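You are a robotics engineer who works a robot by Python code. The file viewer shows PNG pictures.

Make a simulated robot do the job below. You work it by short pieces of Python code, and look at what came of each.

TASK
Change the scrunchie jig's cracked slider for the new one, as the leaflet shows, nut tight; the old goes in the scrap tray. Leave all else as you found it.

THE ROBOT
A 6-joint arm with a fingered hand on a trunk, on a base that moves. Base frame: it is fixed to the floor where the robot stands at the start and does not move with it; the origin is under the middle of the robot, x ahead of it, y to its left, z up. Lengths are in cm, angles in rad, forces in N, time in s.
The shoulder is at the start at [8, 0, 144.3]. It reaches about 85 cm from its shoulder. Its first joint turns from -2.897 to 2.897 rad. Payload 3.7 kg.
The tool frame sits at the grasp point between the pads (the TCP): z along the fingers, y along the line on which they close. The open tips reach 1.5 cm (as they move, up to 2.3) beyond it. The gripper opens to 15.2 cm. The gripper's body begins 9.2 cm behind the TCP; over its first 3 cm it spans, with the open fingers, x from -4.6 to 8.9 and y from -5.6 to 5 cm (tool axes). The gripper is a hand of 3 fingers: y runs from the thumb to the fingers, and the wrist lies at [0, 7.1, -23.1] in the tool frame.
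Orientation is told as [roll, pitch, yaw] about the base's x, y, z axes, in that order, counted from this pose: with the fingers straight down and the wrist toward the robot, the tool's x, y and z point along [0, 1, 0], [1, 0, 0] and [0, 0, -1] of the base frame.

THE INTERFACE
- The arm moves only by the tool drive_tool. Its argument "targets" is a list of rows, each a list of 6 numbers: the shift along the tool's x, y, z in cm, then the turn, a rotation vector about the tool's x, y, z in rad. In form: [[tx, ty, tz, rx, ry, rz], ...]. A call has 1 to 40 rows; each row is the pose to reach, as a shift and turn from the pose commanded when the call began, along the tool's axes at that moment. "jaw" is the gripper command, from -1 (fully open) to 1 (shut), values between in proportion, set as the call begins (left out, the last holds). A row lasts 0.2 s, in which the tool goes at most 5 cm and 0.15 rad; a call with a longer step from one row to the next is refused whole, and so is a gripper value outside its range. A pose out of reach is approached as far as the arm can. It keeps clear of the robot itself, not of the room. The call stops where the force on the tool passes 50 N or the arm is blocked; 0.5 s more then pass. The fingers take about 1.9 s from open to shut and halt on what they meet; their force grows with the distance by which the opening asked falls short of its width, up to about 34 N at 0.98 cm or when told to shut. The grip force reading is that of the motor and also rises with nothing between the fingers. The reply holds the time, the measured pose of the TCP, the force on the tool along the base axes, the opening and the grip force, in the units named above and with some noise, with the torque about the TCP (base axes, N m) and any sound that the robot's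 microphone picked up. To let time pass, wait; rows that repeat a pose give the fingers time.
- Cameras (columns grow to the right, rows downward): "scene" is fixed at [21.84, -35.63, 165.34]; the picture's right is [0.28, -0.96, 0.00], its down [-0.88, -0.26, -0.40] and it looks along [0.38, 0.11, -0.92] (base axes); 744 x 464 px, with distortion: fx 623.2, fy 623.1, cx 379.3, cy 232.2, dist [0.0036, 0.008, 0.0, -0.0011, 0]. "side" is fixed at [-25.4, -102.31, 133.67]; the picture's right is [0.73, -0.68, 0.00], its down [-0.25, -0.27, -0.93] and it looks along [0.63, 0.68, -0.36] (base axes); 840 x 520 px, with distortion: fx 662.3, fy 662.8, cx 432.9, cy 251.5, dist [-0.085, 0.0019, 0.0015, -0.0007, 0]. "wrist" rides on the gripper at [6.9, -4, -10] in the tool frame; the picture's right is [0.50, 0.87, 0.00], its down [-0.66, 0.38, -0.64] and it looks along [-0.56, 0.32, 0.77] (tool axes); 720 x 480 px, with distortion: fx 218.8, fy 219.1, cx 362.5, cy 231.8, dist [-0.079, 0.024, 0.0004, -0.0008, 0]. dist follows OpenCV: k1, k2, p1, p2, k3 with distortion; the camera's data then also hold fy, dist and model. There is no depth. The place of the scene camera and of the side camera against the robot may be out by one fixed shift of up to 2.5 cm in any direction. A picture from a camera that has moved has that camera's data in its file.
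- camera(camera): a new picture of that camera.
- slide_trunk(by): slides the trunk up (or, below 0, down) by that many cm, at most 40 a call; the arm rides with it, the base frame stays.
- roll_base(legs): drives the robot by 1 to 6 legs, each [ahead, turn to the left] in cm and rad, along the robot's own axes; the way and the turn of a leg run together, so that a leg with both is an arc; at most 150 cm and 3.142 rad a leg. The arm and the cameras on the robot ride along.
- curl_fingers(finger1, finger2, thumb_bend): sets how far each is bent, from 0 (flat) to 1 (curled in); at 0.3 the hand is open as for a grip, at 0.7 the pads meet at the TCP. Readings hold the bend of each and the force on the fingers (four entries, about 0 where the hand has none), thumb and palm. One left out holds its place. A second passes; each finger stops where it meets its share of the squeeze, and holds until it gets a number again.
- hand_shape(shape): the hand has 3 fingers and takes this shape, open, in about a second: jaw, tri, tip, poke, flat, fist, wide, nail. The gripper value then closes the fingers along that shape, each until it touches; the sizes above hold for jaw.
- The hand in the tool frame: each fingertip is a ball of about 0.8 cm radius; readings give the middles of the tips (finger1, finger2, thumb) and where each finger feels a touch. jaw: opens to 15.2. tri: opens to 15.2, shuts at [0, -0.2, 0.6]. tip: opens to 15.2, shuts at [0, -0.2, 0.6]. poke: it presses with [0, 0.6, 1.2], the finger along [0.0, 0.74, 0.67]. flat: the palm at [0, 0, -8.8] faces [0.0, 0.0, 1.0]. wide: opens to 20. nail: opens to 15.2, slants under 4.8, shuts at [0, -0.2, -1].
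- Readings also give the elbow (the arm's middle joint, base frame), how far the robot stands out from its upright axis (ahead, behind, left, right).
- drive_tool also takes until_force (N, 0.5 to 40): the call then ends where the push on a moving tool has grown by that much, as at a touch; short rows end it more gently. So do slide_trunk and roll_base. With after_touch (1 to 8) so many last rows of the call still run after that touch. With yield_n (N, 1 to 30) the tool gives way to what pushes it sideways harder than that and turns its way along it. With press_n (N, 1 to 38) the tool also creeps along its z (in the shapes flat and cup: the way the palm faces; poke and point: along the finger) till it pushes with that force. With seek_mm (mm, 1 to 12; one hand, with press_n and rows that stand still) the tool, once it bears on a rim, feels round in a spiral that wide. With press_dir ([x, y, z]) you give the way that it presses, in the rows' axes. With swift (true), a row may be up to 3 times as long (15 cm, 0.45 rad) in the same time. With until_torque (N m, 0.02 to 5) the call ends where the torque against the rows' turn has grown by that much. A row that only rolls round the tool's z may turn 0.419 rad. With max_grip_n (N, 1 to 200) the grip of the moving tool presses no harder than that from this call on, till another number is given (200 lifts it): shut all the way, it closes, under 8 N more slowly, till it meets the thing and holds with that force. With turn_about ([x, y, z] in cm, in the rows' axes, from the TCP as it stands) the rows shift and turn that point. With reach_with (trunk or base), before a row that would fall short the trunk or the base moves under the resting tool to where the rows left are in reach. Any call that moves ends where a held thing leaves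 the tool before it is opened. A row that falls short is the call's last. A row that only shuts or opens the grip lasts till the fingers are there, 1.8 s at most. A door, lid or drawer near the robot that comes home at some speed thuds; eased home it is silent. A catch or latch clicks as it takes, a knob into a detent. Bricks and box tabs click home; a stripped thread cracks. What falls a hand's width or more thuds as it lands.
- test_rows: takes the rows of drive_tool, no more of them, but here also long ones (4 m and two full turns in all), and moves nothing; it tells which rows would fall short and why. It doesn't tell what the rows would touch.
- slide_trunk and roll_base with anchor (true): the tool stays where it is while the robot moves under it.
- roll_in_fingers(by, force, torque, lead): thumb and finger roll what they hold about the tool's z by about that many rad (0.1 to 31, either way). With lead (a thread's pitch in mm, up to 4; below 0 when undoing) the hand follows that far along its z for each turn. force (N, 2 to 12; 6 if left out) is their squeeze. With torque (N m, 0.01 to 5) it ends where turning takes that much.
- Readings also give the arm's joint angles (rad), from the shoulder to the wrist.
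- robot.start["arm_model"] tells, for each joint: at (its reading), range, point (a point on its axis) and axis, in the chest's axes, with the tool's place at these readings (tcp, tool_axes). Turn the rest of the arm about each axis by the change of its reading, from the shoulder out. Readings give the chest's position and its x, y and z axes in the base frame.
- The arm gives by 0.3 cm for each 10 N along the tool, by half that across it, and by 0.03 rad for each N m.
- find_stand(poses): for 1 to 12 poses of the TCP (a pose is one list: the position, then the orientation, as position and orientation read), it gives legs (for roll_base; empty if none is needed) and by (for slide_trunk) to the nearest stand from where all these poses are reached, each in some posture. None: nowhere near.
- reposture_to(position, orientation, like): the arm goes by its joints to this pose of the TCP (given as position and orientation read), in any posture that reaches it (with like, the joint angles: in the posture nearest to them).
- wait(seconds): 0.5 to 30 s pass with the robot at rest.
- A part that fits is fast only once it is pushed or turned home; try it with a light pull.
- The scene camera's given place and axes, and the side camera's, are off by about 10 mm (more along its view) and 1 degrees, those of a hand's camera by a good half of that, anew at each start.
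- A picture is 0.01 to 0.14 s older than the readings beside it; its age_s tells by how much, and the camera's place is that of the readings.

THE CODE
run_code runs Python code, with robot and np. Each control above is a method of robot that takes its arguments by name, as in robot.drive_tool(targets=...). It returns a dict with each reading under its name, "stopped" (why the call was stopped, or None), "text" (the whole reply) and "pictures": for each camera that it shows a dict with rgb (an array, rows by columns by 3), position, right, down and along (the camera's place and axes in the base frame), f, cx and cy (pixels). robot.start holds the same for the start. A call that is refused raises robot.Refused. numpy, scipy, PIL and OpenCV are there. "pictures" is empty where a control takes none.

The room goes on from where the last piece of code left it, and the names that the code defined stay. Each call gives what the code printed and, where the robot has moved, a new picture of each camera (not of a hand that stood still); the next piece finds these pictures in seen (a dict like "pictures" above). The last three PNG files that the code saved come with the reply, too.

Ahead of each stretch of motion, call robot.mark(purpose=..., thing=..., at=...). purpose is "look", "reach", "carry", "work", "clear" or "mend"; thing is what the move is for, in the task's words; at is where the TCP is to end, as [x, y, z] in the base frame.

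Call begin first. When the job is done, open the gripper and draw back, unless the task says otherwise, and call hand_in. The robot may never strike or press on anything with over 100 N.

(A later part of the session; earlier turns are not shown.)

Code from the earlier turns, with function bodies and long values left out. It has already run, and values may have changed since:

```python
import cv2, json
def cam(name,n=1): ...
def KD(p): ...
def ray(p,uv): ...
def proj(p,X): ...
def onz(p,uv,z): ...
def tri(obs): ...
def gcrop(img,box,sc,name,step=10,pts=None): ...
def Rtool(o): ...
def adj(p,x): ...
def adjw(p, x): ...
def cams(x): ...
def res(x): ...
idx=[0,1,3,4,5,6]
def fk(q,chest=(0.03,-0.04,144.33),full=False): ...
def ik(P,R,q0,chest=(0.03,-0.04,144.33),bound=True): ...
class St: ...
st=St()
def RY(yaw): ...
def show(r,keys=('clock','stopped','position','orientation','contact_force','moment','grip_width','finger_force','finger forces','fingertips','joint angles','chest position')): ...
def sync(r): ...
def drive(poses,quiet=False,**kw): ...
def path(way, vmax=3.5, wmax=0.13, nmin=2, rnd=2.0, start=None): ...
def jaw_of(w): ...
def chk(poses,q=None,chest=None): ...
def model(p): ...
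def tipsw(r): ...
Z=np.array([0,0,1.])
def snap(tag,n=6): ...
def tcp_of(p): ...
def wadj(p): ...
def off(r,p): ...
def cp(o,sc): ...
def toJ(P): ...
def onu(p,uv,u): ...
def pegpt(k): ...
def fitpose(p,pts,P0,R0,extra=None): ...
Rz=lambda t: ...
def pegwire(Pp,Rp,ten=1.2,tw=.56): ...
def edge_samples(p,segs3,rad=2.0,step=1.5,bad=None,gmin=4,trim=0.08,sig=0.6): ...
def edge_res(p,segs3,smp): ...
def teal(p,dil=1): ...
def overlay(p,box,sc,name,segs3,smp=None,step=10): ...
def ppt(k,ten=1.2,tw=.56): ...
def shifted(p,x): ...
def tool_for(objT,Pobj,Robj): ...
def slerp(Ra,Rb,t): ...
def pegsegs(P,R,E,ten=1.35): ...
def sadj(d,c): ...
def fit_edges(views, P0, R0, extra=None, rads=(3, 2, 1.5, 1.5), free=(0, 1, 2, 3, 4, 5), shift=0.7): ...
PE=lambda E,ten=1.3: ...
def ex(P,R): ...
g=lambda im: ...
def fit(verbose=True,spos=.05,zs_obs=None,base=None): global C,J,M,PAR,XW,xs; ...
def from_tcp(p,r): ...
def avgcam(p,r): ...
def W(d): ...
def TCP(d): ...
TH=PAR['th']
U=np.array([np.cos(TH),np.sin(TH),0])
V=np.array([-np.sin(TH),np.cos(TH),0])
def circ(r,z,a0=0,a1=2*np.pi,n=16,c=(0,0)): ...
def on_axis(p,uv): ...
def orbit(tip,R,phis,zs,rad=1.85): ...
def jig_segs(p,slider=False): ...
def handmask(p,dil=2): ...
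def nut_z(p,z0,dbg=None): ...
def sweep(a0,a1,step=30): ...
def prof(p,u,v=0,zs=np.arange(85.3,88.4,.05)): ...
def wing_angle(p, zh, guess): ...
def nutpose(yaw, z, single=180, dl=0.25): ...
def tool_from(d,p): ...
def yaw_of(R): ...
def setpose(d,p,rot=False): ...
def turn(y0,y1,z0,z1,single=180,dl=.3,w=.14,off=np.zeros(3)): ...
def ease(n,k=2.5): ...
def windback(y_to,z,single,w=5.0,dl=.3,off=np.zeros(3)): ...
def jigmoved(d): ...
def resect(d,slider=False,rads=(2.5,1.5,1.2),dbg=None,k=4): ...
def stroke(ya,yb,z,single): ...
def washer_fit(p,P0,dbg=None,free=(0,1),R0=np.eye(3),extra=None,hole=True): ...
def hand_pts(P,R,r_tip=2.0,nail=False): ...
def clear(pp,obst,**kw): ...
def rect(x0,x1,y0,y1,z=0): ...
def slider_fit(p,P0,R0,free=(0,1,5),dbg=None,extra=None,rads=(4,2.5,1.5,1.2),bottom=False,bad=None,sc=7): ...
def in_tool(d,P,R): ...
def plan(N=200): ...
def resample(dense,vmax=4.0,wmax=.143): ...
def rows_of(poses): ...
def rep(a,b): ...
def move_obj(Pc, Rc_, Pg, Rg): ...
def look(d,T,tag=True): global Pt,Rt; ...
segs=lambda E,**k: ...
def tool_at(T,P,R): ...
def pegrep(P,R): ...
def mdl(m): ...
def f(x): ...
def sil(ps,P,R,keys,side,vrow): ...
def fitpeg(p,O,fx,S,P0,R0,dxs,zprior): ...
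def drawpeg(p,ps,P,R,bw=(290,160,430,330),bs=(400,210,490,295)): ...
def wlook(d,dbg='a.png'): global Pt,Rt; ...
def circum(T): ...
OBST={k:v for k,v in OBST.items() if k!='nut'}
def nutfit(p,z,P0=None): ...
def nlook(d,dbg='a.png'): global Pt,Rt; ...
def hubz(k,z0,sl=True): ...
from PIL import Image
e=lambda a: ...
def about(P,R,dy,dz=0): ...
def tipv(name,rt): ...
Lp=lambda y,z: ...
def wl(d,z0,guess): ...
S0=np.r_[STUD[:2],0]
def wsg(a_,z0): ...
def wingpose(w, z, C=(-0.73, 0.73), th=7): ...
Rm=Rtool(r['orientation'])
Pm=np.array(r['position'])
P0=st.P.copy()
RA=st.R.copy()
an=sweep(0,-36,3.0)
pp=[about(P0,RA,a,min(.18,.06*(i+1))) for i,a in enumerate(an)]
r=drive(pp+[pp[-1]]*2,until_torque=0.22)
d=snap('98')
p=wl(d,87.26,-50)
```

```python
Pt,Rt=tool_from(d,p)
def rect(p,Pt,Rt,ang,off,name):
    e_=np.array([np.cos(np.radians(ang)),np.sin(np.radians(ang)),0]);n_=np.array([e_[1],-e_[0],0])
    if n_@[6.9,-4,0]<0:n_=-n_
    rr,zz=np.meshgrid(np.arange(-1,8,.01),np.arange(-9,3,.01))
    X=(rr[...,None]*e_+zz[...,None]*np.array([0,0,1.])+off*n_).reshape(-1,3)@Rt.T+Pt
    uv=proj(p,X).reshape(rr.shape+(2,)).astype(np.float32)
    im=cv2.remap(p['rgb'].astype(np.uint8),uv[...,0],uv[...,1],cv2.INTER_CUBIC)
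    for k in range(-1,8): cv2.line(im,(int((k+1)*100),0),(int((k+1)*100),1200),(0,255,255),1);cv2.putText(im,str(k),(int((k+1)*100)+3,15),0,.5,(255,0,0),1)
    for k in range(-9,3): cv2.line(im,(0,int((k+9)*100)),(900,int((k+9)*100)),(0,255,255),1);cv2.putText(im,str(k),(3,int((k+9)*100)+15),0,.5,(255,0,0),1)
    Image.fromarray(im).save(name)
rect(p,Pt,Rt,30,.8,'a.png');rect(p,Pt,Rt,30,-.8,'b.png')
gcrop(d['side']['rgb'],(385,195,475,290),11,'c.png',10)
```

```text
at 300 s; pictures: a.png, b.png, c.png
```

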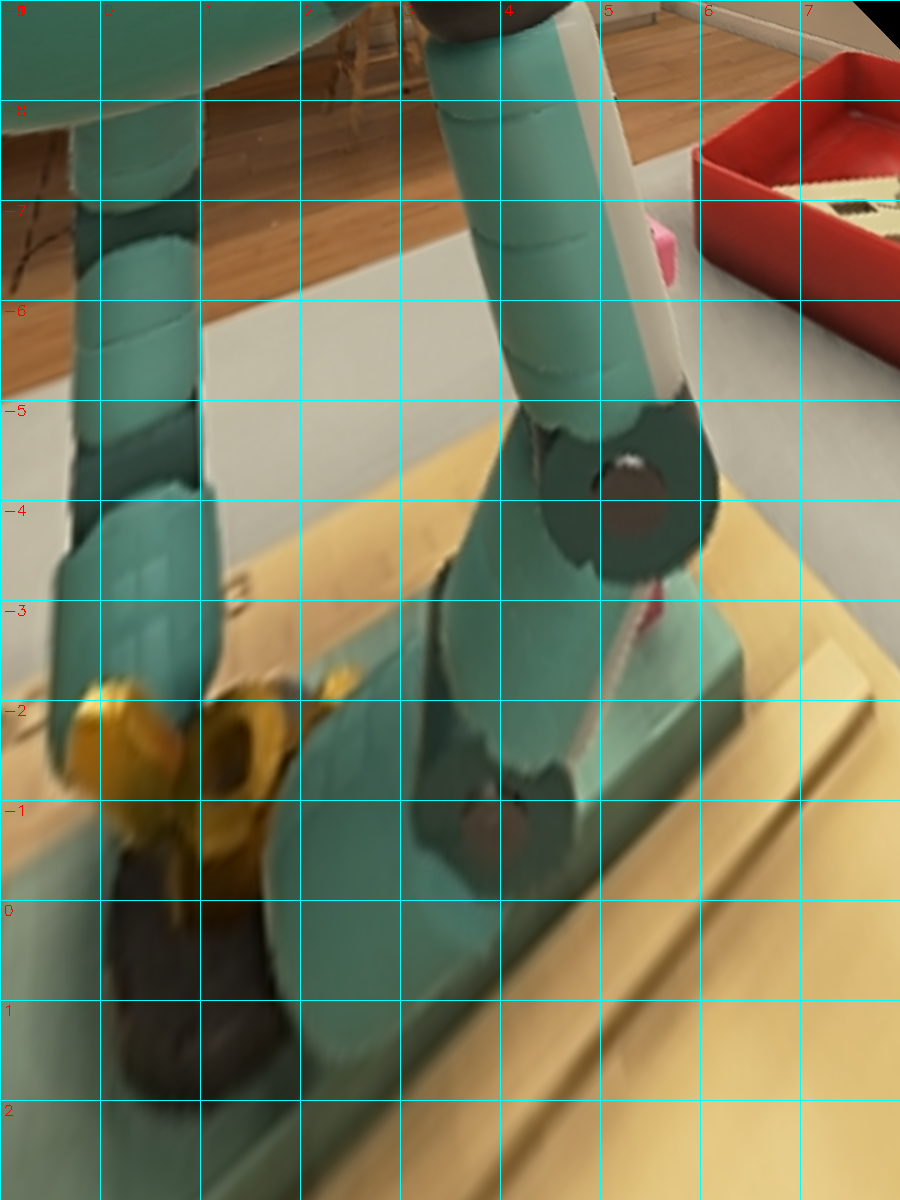

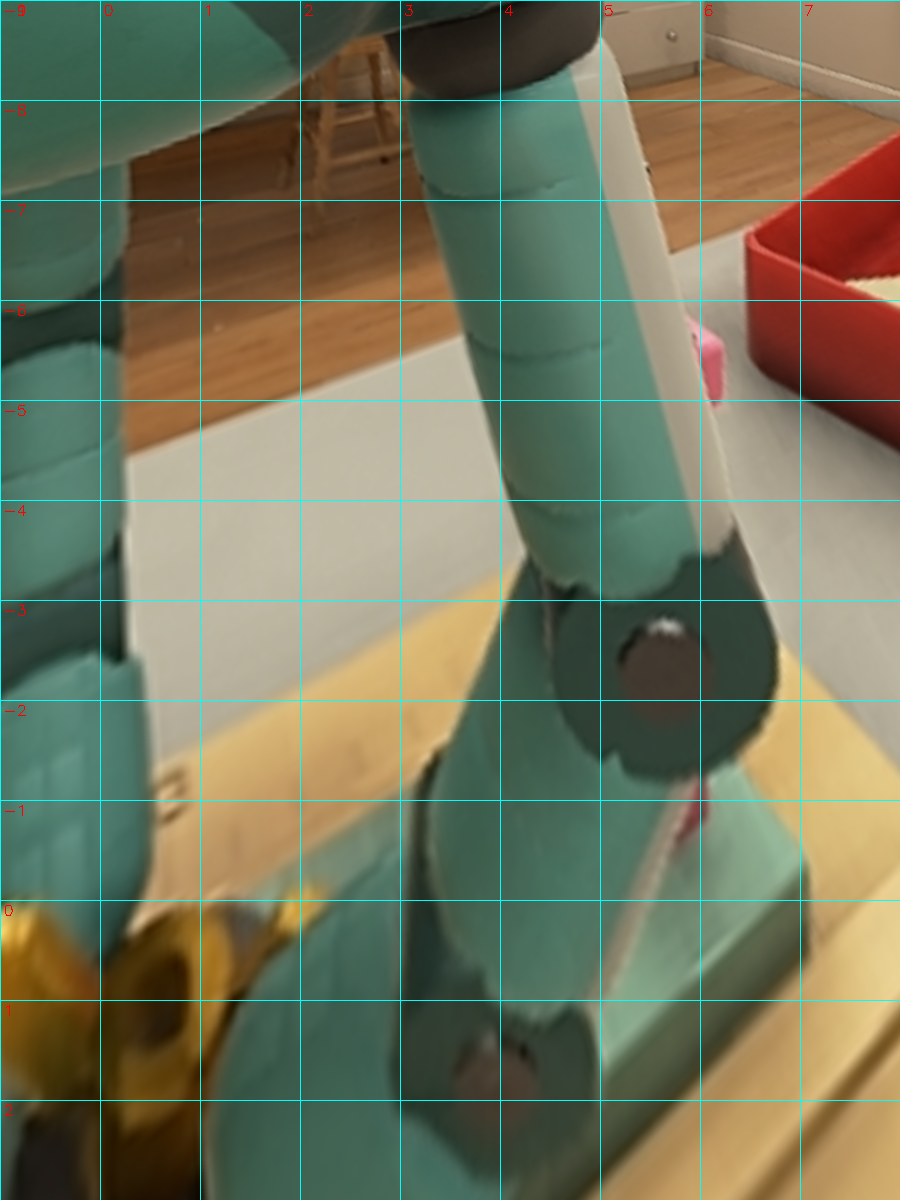

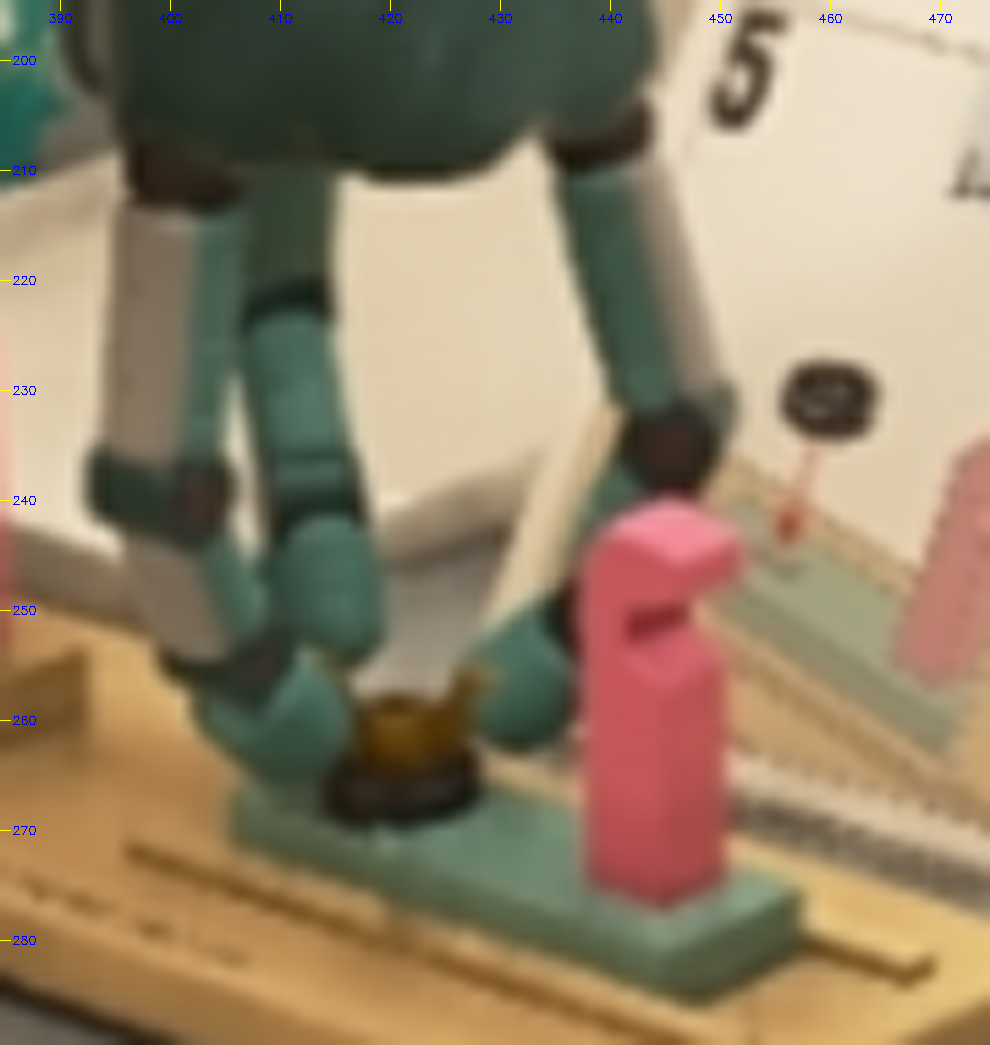

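```python
def wingpose2(w,z,C=(-.10,1.03),th=-3):
    # thumb behind the wing at angle w (jig frame, deg), finger 1 behind the other
    b=np.radians(w)+TH;a_=np.array([np.cos(b),np.sin(b),0]);n_=np.array([-np.sin(b),np.cos(b),0])
    return S0+C[0]*a_+C[1]*n_+z*Z,RY(b+np.radians(th-180))
def pegclear(P,R,rts):
    m=99
    for ang,rt_ in zip((30,150,270),rts):
        e_=np.array([np.cos(np.radians(ang)),np.sin(np.radians(ang)),0]);n_=np.array([e_[1],-e_[0],0])
        pr=[(rt_,.6),(rt_+1.7,-.8),(5.25+.7*(rt_-2.23),-4.1),(4.1,-9)]
        for (r0,z0),(r1,z1) in zip(pr[:-1],pr[1:]):
            for t in np.linspace(0,1,8):
                for a_ in np.radians(np.arange(0,360,30)):
                    for s in(-.95,0,.95):
                        X=toJ(P+R@((r0+(r1-r0)*t+.9*np.cos(a_))*e_+(z0+(z1-z0)*t+.9*np.sin(a_))*np.array([0,0,1.])+s*n_))
                        m=min(m,np.linalg.norm(np.maximum([abs(X[0])-.9,max(X[1]+7.25,-9.6-X[1]),X[2]-91.9],0)))
    return round(m,2)
print('now',pegclear(Pt,Rt,(2.23,1.6,2.3)))
q0=np.array(r['joint angles'])
for dz in(0,1.9):
  ch=np.array(r['chest position'])+[0,0,dz]
  for w_,z_ in((124,89.9),(124,88.05),(114,88.05),(85,88.05)):
    P,R=wingpose2(w_,z_);q,e_=ik(P,R,q0,ch,bound=False);print(dz,w_,z_,round(np.degrees(yaw_of(R)[2])),q[idx].round(2),pegclear(P,R,(2.6,2.2,1.5)),clear([(P,R)],OBST,r_tip=2.4))
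sg=sum([[(S0+s*1.2*w_+88.0*Z,S0+s*1.83*w_+88.0*Z) for s in(-1,1)] for w_ in [np.cos(np.radians(a_))*U+np.sin(np.radians(a_))*V for a_ in(-60,-65,-70)]],[])
overlay(p,(340,195,410,245),15,'a.png',sg)
```

```text
now 1.27
0 124 89.9 -54 [ 0.56  0.66  0.74  0.27 -2.04  0.43] 0.96 {'fixed peg': 5.8, 'hook peg': 0.6, 'leaflet': 9.0}
0 124 88.05 -54 [ 0.56  0.71  0.57  0.26 -1.93  0.39] 0.96 {'fixed peg': 5.5, 'hook peg': 0.6, 'leaflet': 8.0}
0 114 88.05 -64 [ 0.58  0.66  0.67  0.36 -1.93  0.56] 1.74 {'fixed peg': 4.8, 'hook peg': 1.5, 'leaflet': 8.2}
0 85 88.05 -93 [ 0.63  0.51  0.95  0.59 -1.83  1.04] 1.63 {'fixed peg': 3.5, 'hook peg': 1.3, 'leaflet': 8.7}
1.9 124 89.9 -54 [ 0.56  0.71  0.56  0.26 -1.92  0.39] 0.96 {'fixed peg': 5.8, 'hook peg': 0.6, 'leaflet': 9.0}
1.9 124 88.05 -54 [ 0.56  0.83  0.24  0.25 -1.71  0.34] 0.96 {'fixed peg': 5.5, 'hook peg': 0.6, 'leaflet': 8.0}
1.9 114 88.05 -64 [ 0.58  0.73  0.43  0.34 -1.78  0.5 ] 1.74 {'fixed peg': 4.8, 'hook peg': 1.5, 'leaflet': 8.2}
1.9 85 88.05 -93 [ 0.63  0.54  0.82  0.58 -1.75  0.98] 1.63 {'fixed peg': 3.5, 'hook peg': 1.3, 'leaflet': 8.7}
at 300 s; pictures: a.png
```

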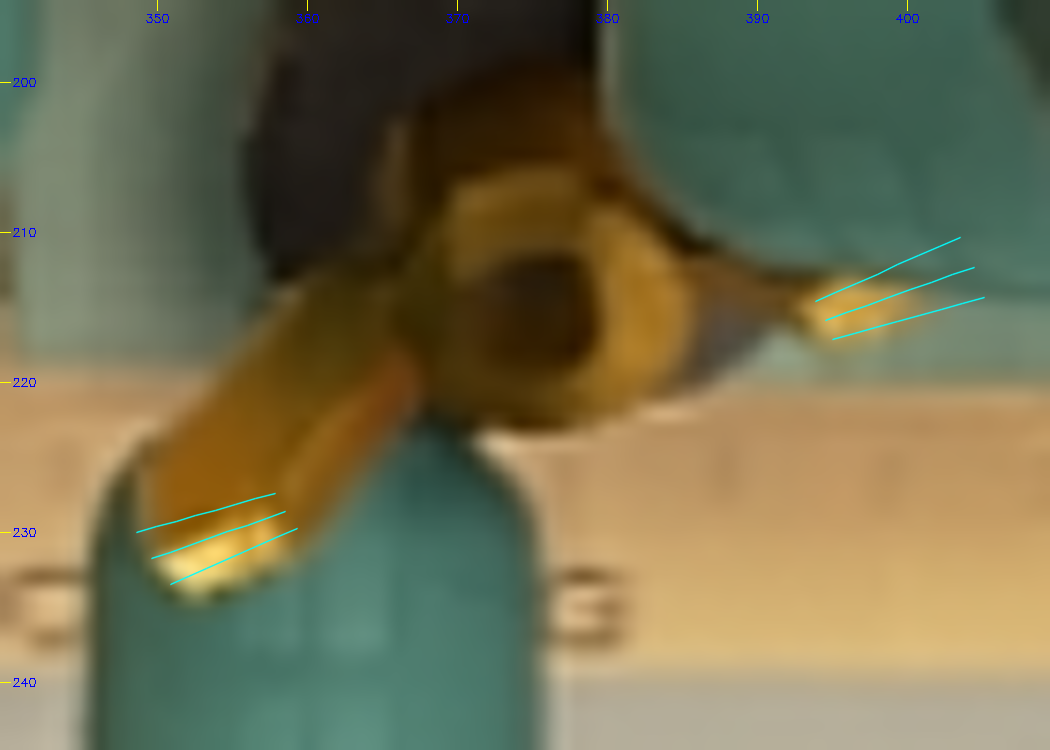

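```python
print(st.P,toJ(st.P),toJ(Pt))
st.P=0.5*(st.P+Pt)
P0=st.P.copy();RA=st.R.copy()
PE,RE=wingpose2(116+7,88.05)
n=9;s=ease(n)
pp=[about(P0,RA,np.radians(2.5))]
P1,RB=pp[0]
pp+=[(P1+(PE-P1)*t**1.5,slerp(RB,RE,t)) for t in s]
rts=[2.6,3.2]+[3.35]*8
for (P,R),rt_ in zip(pp,rts):
    T=[toJ(P+R@tipv(n_,rt_))[:2]-[0,-2.46] for n_ in('f1','f2','th')]
    print(round(np.degrees(yaw_of(R)[2])),[(round(float(np.hypot(*t)),1),round(np.degrees(np.arctan2(t[1],t[0])))) for t in T],pegclear(P,R,(rt_,)*3),clear([(P,R)],OBST,r_tip=rt_)['fixed peg'])
tr=robot.test_rows(targets=rows_of(pp))['text'];print(tr)
```

```text
[ 46.37 -18.37  88.1 ] [ 0.403 -1.508 88.1  ] [ 0.205 -1.549 88.014]
-113 [(2.1, -38), (2.5, 159), (3.6, 65)] 1.5 3.6
-110 [(2.7, -40), (3.0, 167), (4.1, 67)] 1.76 3.1
-104 [(2.9, -35), (3.1, 176), (4.2, 72)] 2.21 2.6
-96 [(3.0, -30), (3.1, -173), (4.0, 80)] 2.64 2.3
-88 [(3.1, -26), (3.2, -161), (3.8, 88)] 2.95 2.2
-80 [(3.1, -22), (3.4, -151), (3.6, 97)] 2.8 2.5
-72 [(3.0, -19), (3.6, -141), (3.5, 109)] 2.22 3.1
-64 [(2.9, -17), (3.9, -133), (3.3, 121)] 1.66 3.9
-58 [(2.7, -15), (4.2, -128), (3.3, 132)] 1.24 4.7
-55 [(2.6, -14), (4.3, -125), (3.4, 138)] 1.04 5.1
every row is in reach
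fingertips at the last pose, as now bent (base frame): [[47.7, -19.8, 87.5], [44.7, -21.5, 87.3], [44.1, -18.2, 87.5]]
at 300 s; pictures: scene, wrist, side
```

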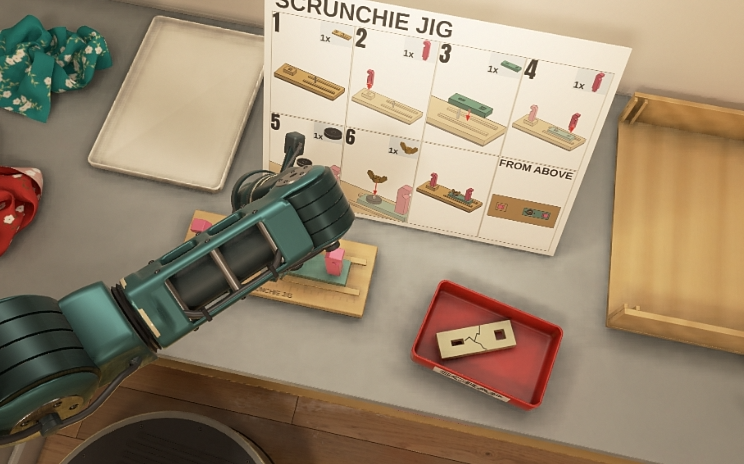

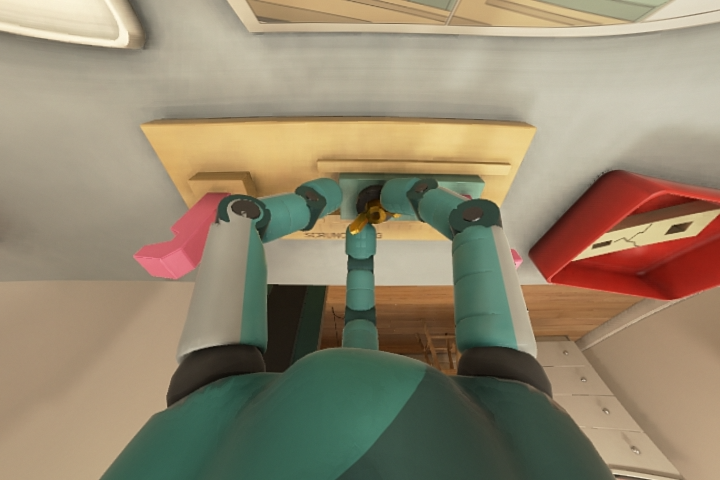

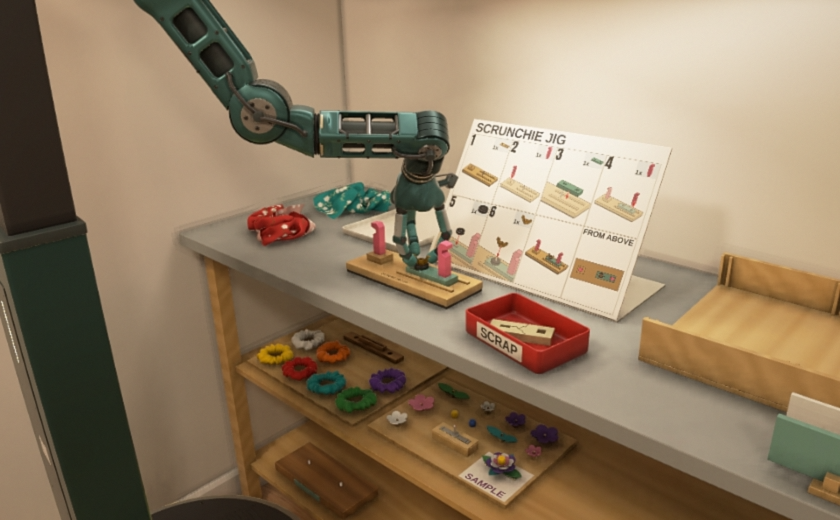

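```python
robot.mark(purpose='reach',thing='wing nut',at=list(map(float,PE)))
r=drive(pp,jaw=jaw_of(5.1),max_grip_n=22)
d=snap('99');p=wl(d,87.26,-64);Pt,Rt=tool_from(d,p);print(toJ(Pt)-[0,-2.46,0],toJ(st.P)-[0,-2.46,0],r['bend'],r['shape']);jigmoved(d)
```

```text
clock=302.0; stopped=None; position=[45.34, -20.09, 88.29]; orientation=[-0.001, 0.008, -0.956]; contact_force=[-0.2, 0.6, 0.3]; moment=[0.0, 0.01, -0.05]; grip_width=5.18; finger_force=0.0; finger forces=[0.1, 0.1, 0.0, 0.0, 0.0, 0.0]; fingertips=[[2.92, 1.68, 0.61], [-3.05, 1.65, 0.62], [-0.02, -3.42, 0.63]]; joint angles=[0.559, 0.719, 0.0, 0.548, 0.269, -1.922, 0.407]; chest position=[-0.03, 0.0, 145.71]
  >> ["joints allow a turn about the tool's z of: [2.443, -3.491]"]
resect [ 0.022  0.017 -0.063 -0.002 -0.002  0.002] 360 0.59
f1 [ 2.622 -0.639 87.534] r 2.7 ang -14.0
f2 [-2.556 -3.61  87.532] r 4.42 ang -125.0
th [-2.481  2.296 87.543] r 3.38 ang 137.0
wing -62 0.86
[-0.745 -0.654 88.156] [-0.809 -0.644 88.05 ] [0.57, 0.56, 0.56] tip
[-0.81 -1.52] [-0.13  0.21]
at 302 s; pictures: scene, wrist, side, a.png, b.png
```

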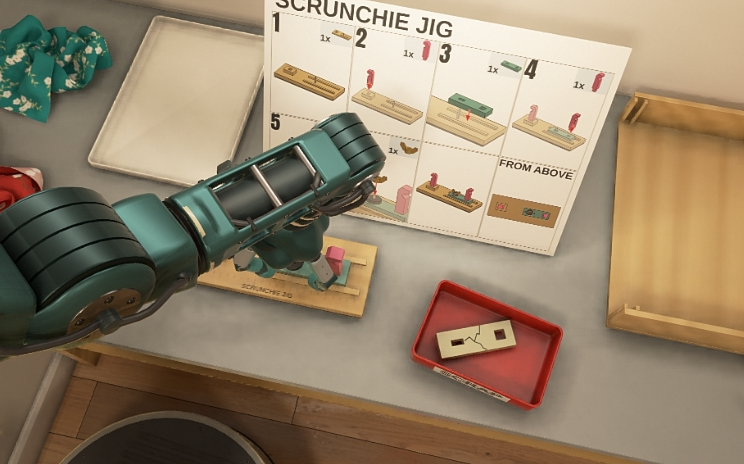

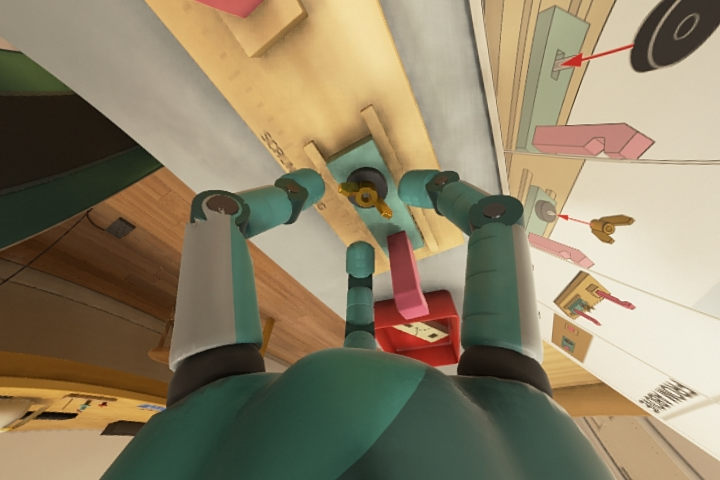

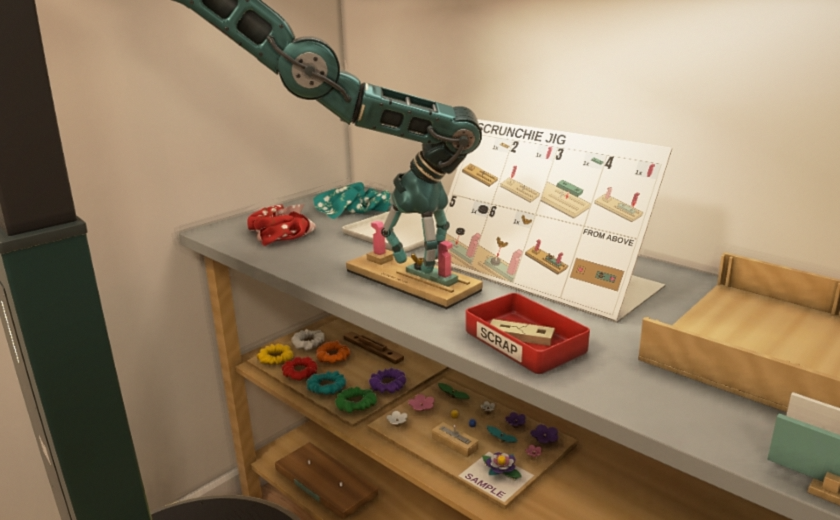

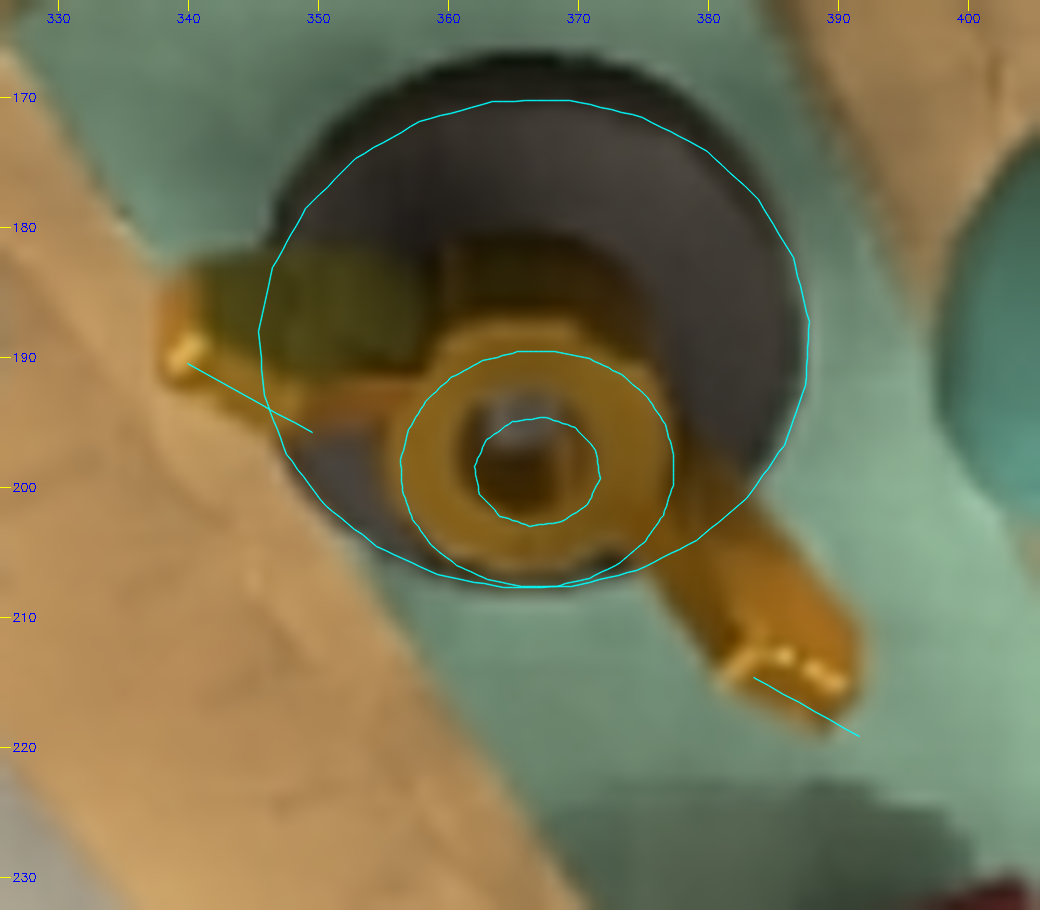

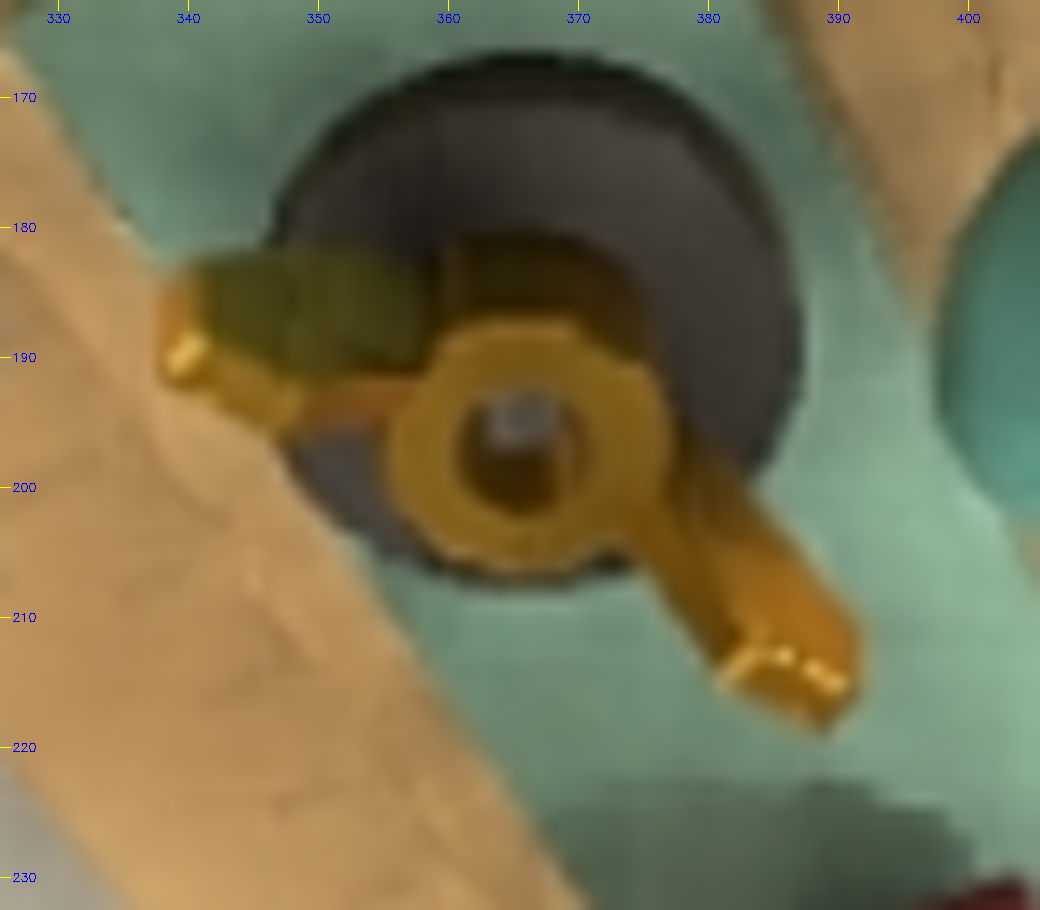

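```python
robot.mark(purpose='work',thing='wing nut',at=list(map(float,st.P)))
r=robot.curl_fingers(thumb_bend=0.658,finger1=0.605);st.r=r;show(r);print(r['bend'])
if r['finger forces'][4]<2.5 and np.hypot(*r['fingertips'][2][:2])<1.9:
    r=robot.curl_fingers(finger1=0.675);st.r=r;show(r);print(r['bend'])
d=snap('100');p=wl(d,87.26,-63);Pt,Rt=tool_from(d,p);print(toJ(Pt)-[0,-2.46,0]);jigmoved(d)
```

```text
clock=303.6; stopped=None; position=[45.37, -20.01, 88.0]; orientation=[-0.001, 0.008, -0.956]; contact_force=[0.0, -0.2, -0.9]; moment=[0.01, 0.01, 0.0]; grip_width=2.48; finger_force=0.1; finger forces=[0.1, 0.0, 0.0, 0.0, 0.1, 0.0]; fingertips=[[2.4, 1.4, 0.55], [-3.05, 1.65, 0.62], [0.03, -1.84, 0.6]]; joint angles=[0.559, 0.726, 0.0, 0.529, 0.267, -1.908, 0.401]; chest position=[-0.02, 0.01, 145.71]
  >> ['mean force: [0.15, 0.14, 0.02]']
[0.6, 0.56, 0.65]
clock=304.9; stopped=None; position=[45.65, -20.07, 88.18]; orientation=[0.0, 0.005, -0.954]; contact_force=[2.9, 1.4, 1.7]; moment=[0.04, -0.05, 0.08]; grip_width=1.63; finger_force=4.2; finger forces=[5.8, 0.1, 0.0, 0.0, 2.3, 0.0]; fingertips=[[1.66, 0.89, 0.89], [-3.05, 1.65, 0.62], [0.04, -1.73, 0.73]]; joint angles=[0.557, 0.728, 0.0, 0.531, 0.269, -1.909, 0.398]; chest position=[0.04, 0.03, 145.71]
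  >> ['mean force: [1.56, 0.41, 0.55]', 'touch: [[1.01, 0.96, 0.91], -, [0.64, -1.89, 0.36]]']
[0.64, 0.56, 0.65]
resect [-0.035  0.051 -0.086 -0.001 -0.001  0.001] 422 0.43
f1 [ 1.35  -0.665 87.203] r 1.5 ang -26.0
f2 [-2.334 -3.697 87.468] r 4.37 ang -122.0
th [-1.37   0.78  87.369] r 1.58 ang 150.0
wing -67 0.65
[-0.531 -0.736 88.095]
[ 2.48 -3.67] [0.03 0.25]
at 305 s; pictures: scene, wrist, side, a.png, b.png
```

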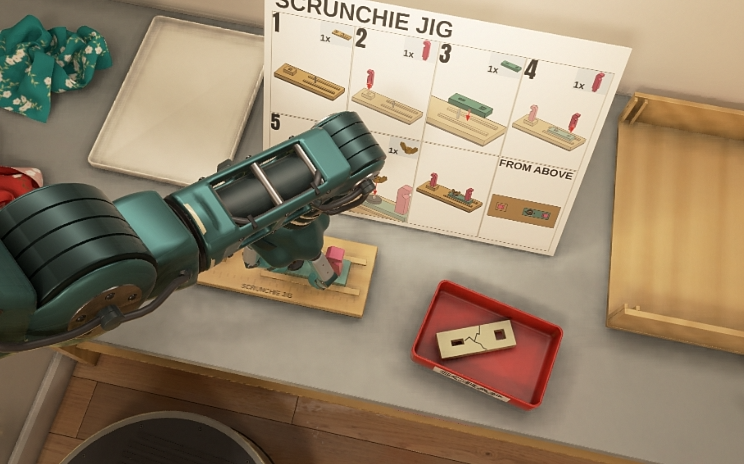

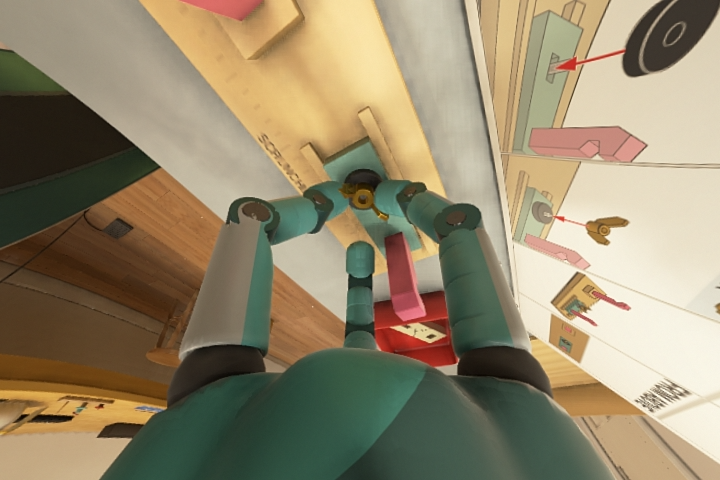

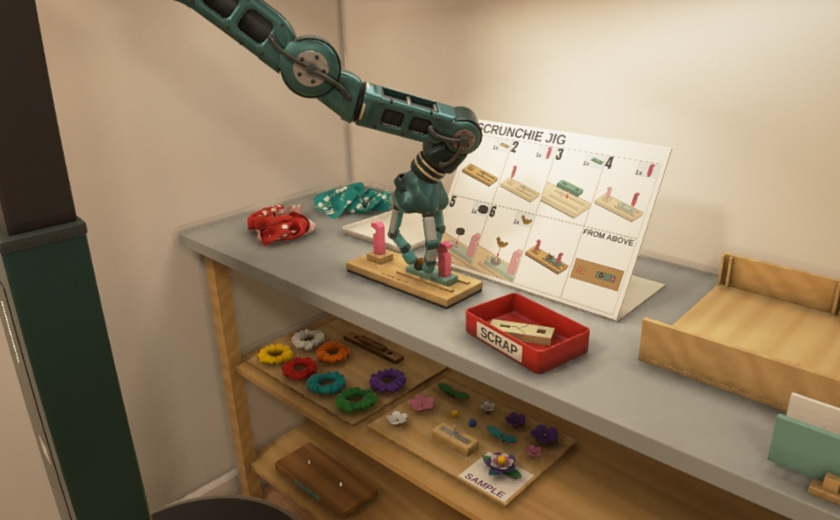

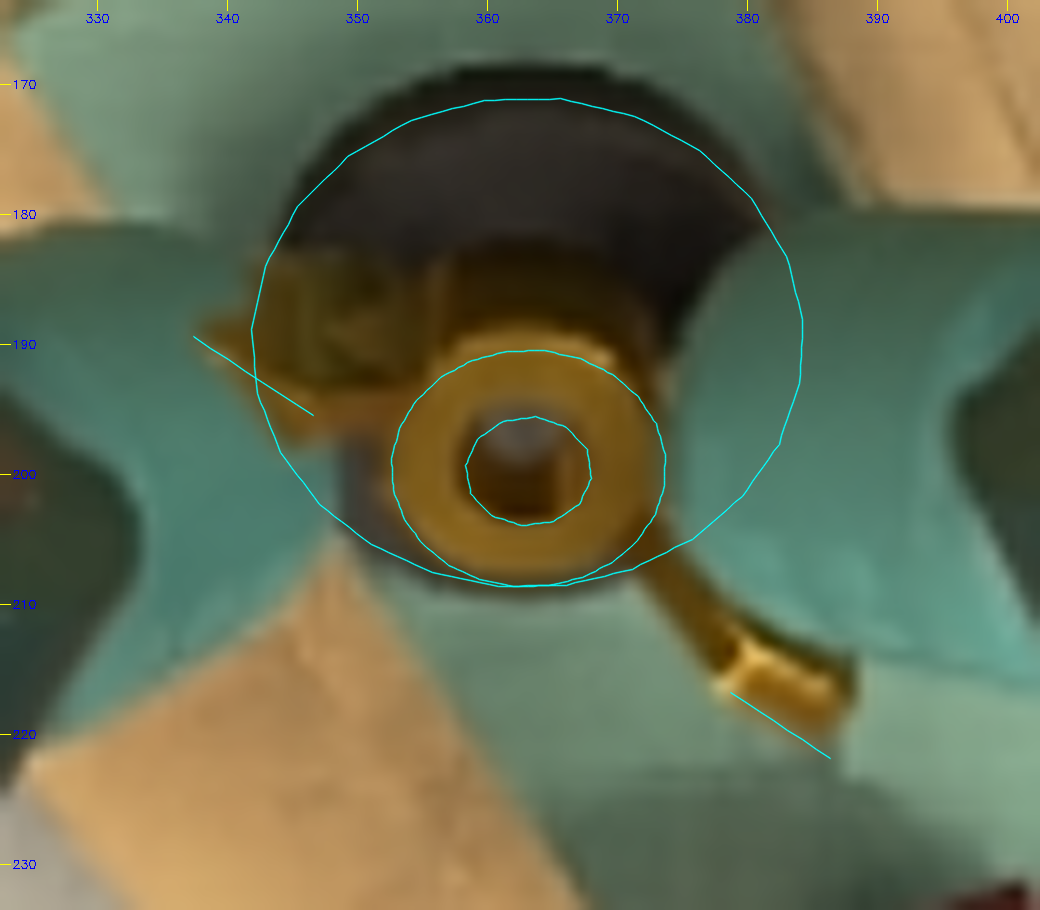

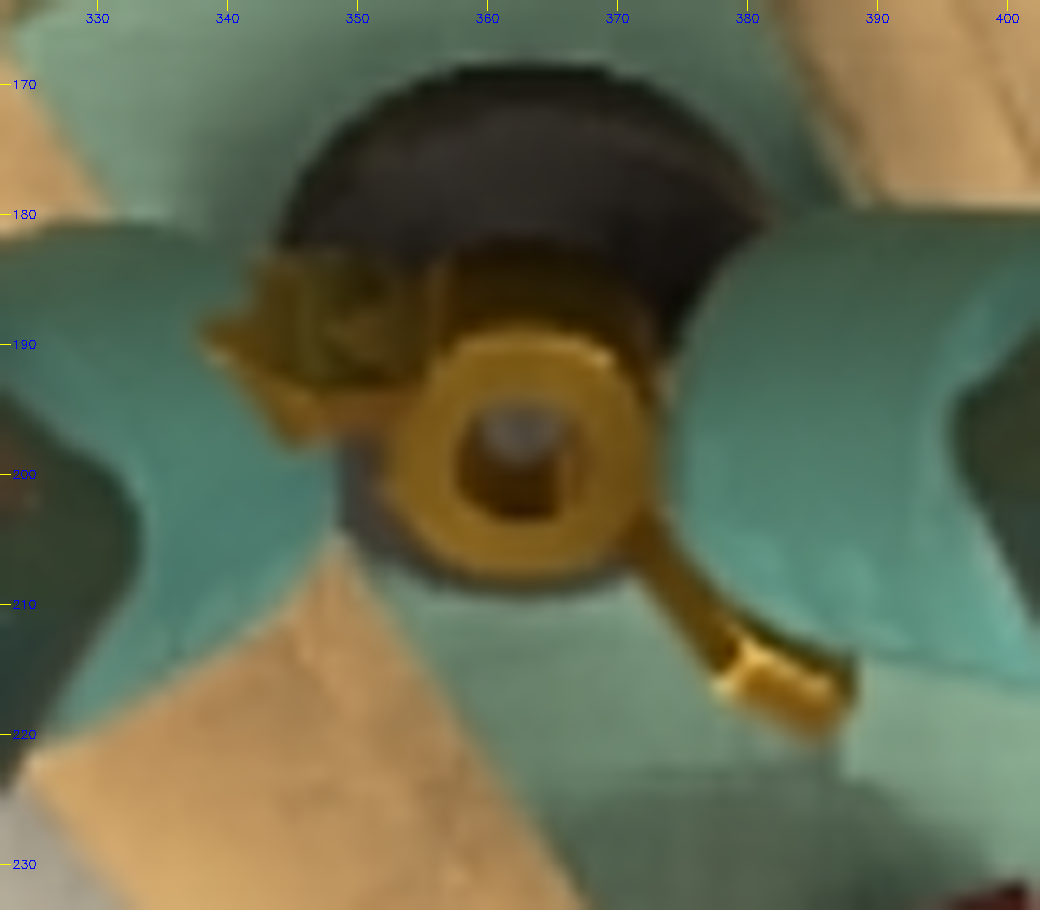

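```python
P0=st.P.copy();RA=st.R.copy()
an=sweep(0,-37,3.0)
pp=[about(P0+np.array([.1,0,0])*min(1,(i+1)/3),RA,a) for i,a in enumerate(an)]
print(len(pp),[pegclear(P,R,(1.9,3.45,1.75)) for P,R in pp[::4]+pp[-1:]],robot.test_rows(targets=rows_of(pp))['text'])
robot.mark(purpose='work',thing='wing nut',at=list(map(float,pp[-1][0])))
r=drive(pp+[pp[-1]]*2,until_torque=0.27);print(np.degrees(r['orientation'][2]))
d=snap('101');p=wl(d,87.26,-90);print(toJ(tool_from(d,p)[0])-[0,-2.46,0]);jigmoved(d)
```

```text
15 [np.float64(1.1), np.float64(1.85), np.float64(2.47), np.float64(1.88), np.float64(1.68)] every row is in reach
fingertips at the last pose, as now bent (base frame): [[46.8, -20.5, 87.2], [42.2, -21.1, 87.5], [45.3, -17.7, 87.4]]
clock=308.2; stopped=stopped in row 10: the held thing left the tool; the commanded pose is now the measured one; position=[45.5, -19.48, 88.13]; orientation=[0.002, 0.009, -1.348]; contact_force=[0.1, 7.4, -2.7]; moment=[-0.15, -0.17, 0.02]; grip_width=2.09; finger_force=12.2; finger forces=[9.2, 0.1, 0.1, 0.0, 14.5, 0.0]; fingertips=[[1.7, 0.99, 1.01], [-3.05, 1.65, 0.62], [0.07, -2.2, 0.81]]; joint angles=[0.599, 0.602, 0.0, 0.775, 0.489, -1.895, 0.782]; chest position=[-0.03, 0.11, 145.74]
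  >> ['touch: [[1.41, 1.09, 1.76], -, [0.09, -1.84, 0.61]]', "joints allow a turn about the tool's z of: [2.094, -3.84]", 'stopped in row 10: the held thing left the tool; the commanded pose is now the measured one']
-77.23471078363498
resect [-0.035 -0.032 -0.085 -0.003 -0.    -0.   ] 387 0.35
f1 [ 1.173 -0.852 87.042] r 1.45 ang -36.0
f2 [-3.449 -2.135 87.416] r 4.06 ang -148.0
th [-0.863  2.094 87.258] r 2.26 ang 112.0
wing -76 0.78
[-0.644 -0.101 88.054]
[ 10.46 -15.09] [-0.1   0.24]
at 308 s; pictures: scene, wrist, side, a.png, b.png
```

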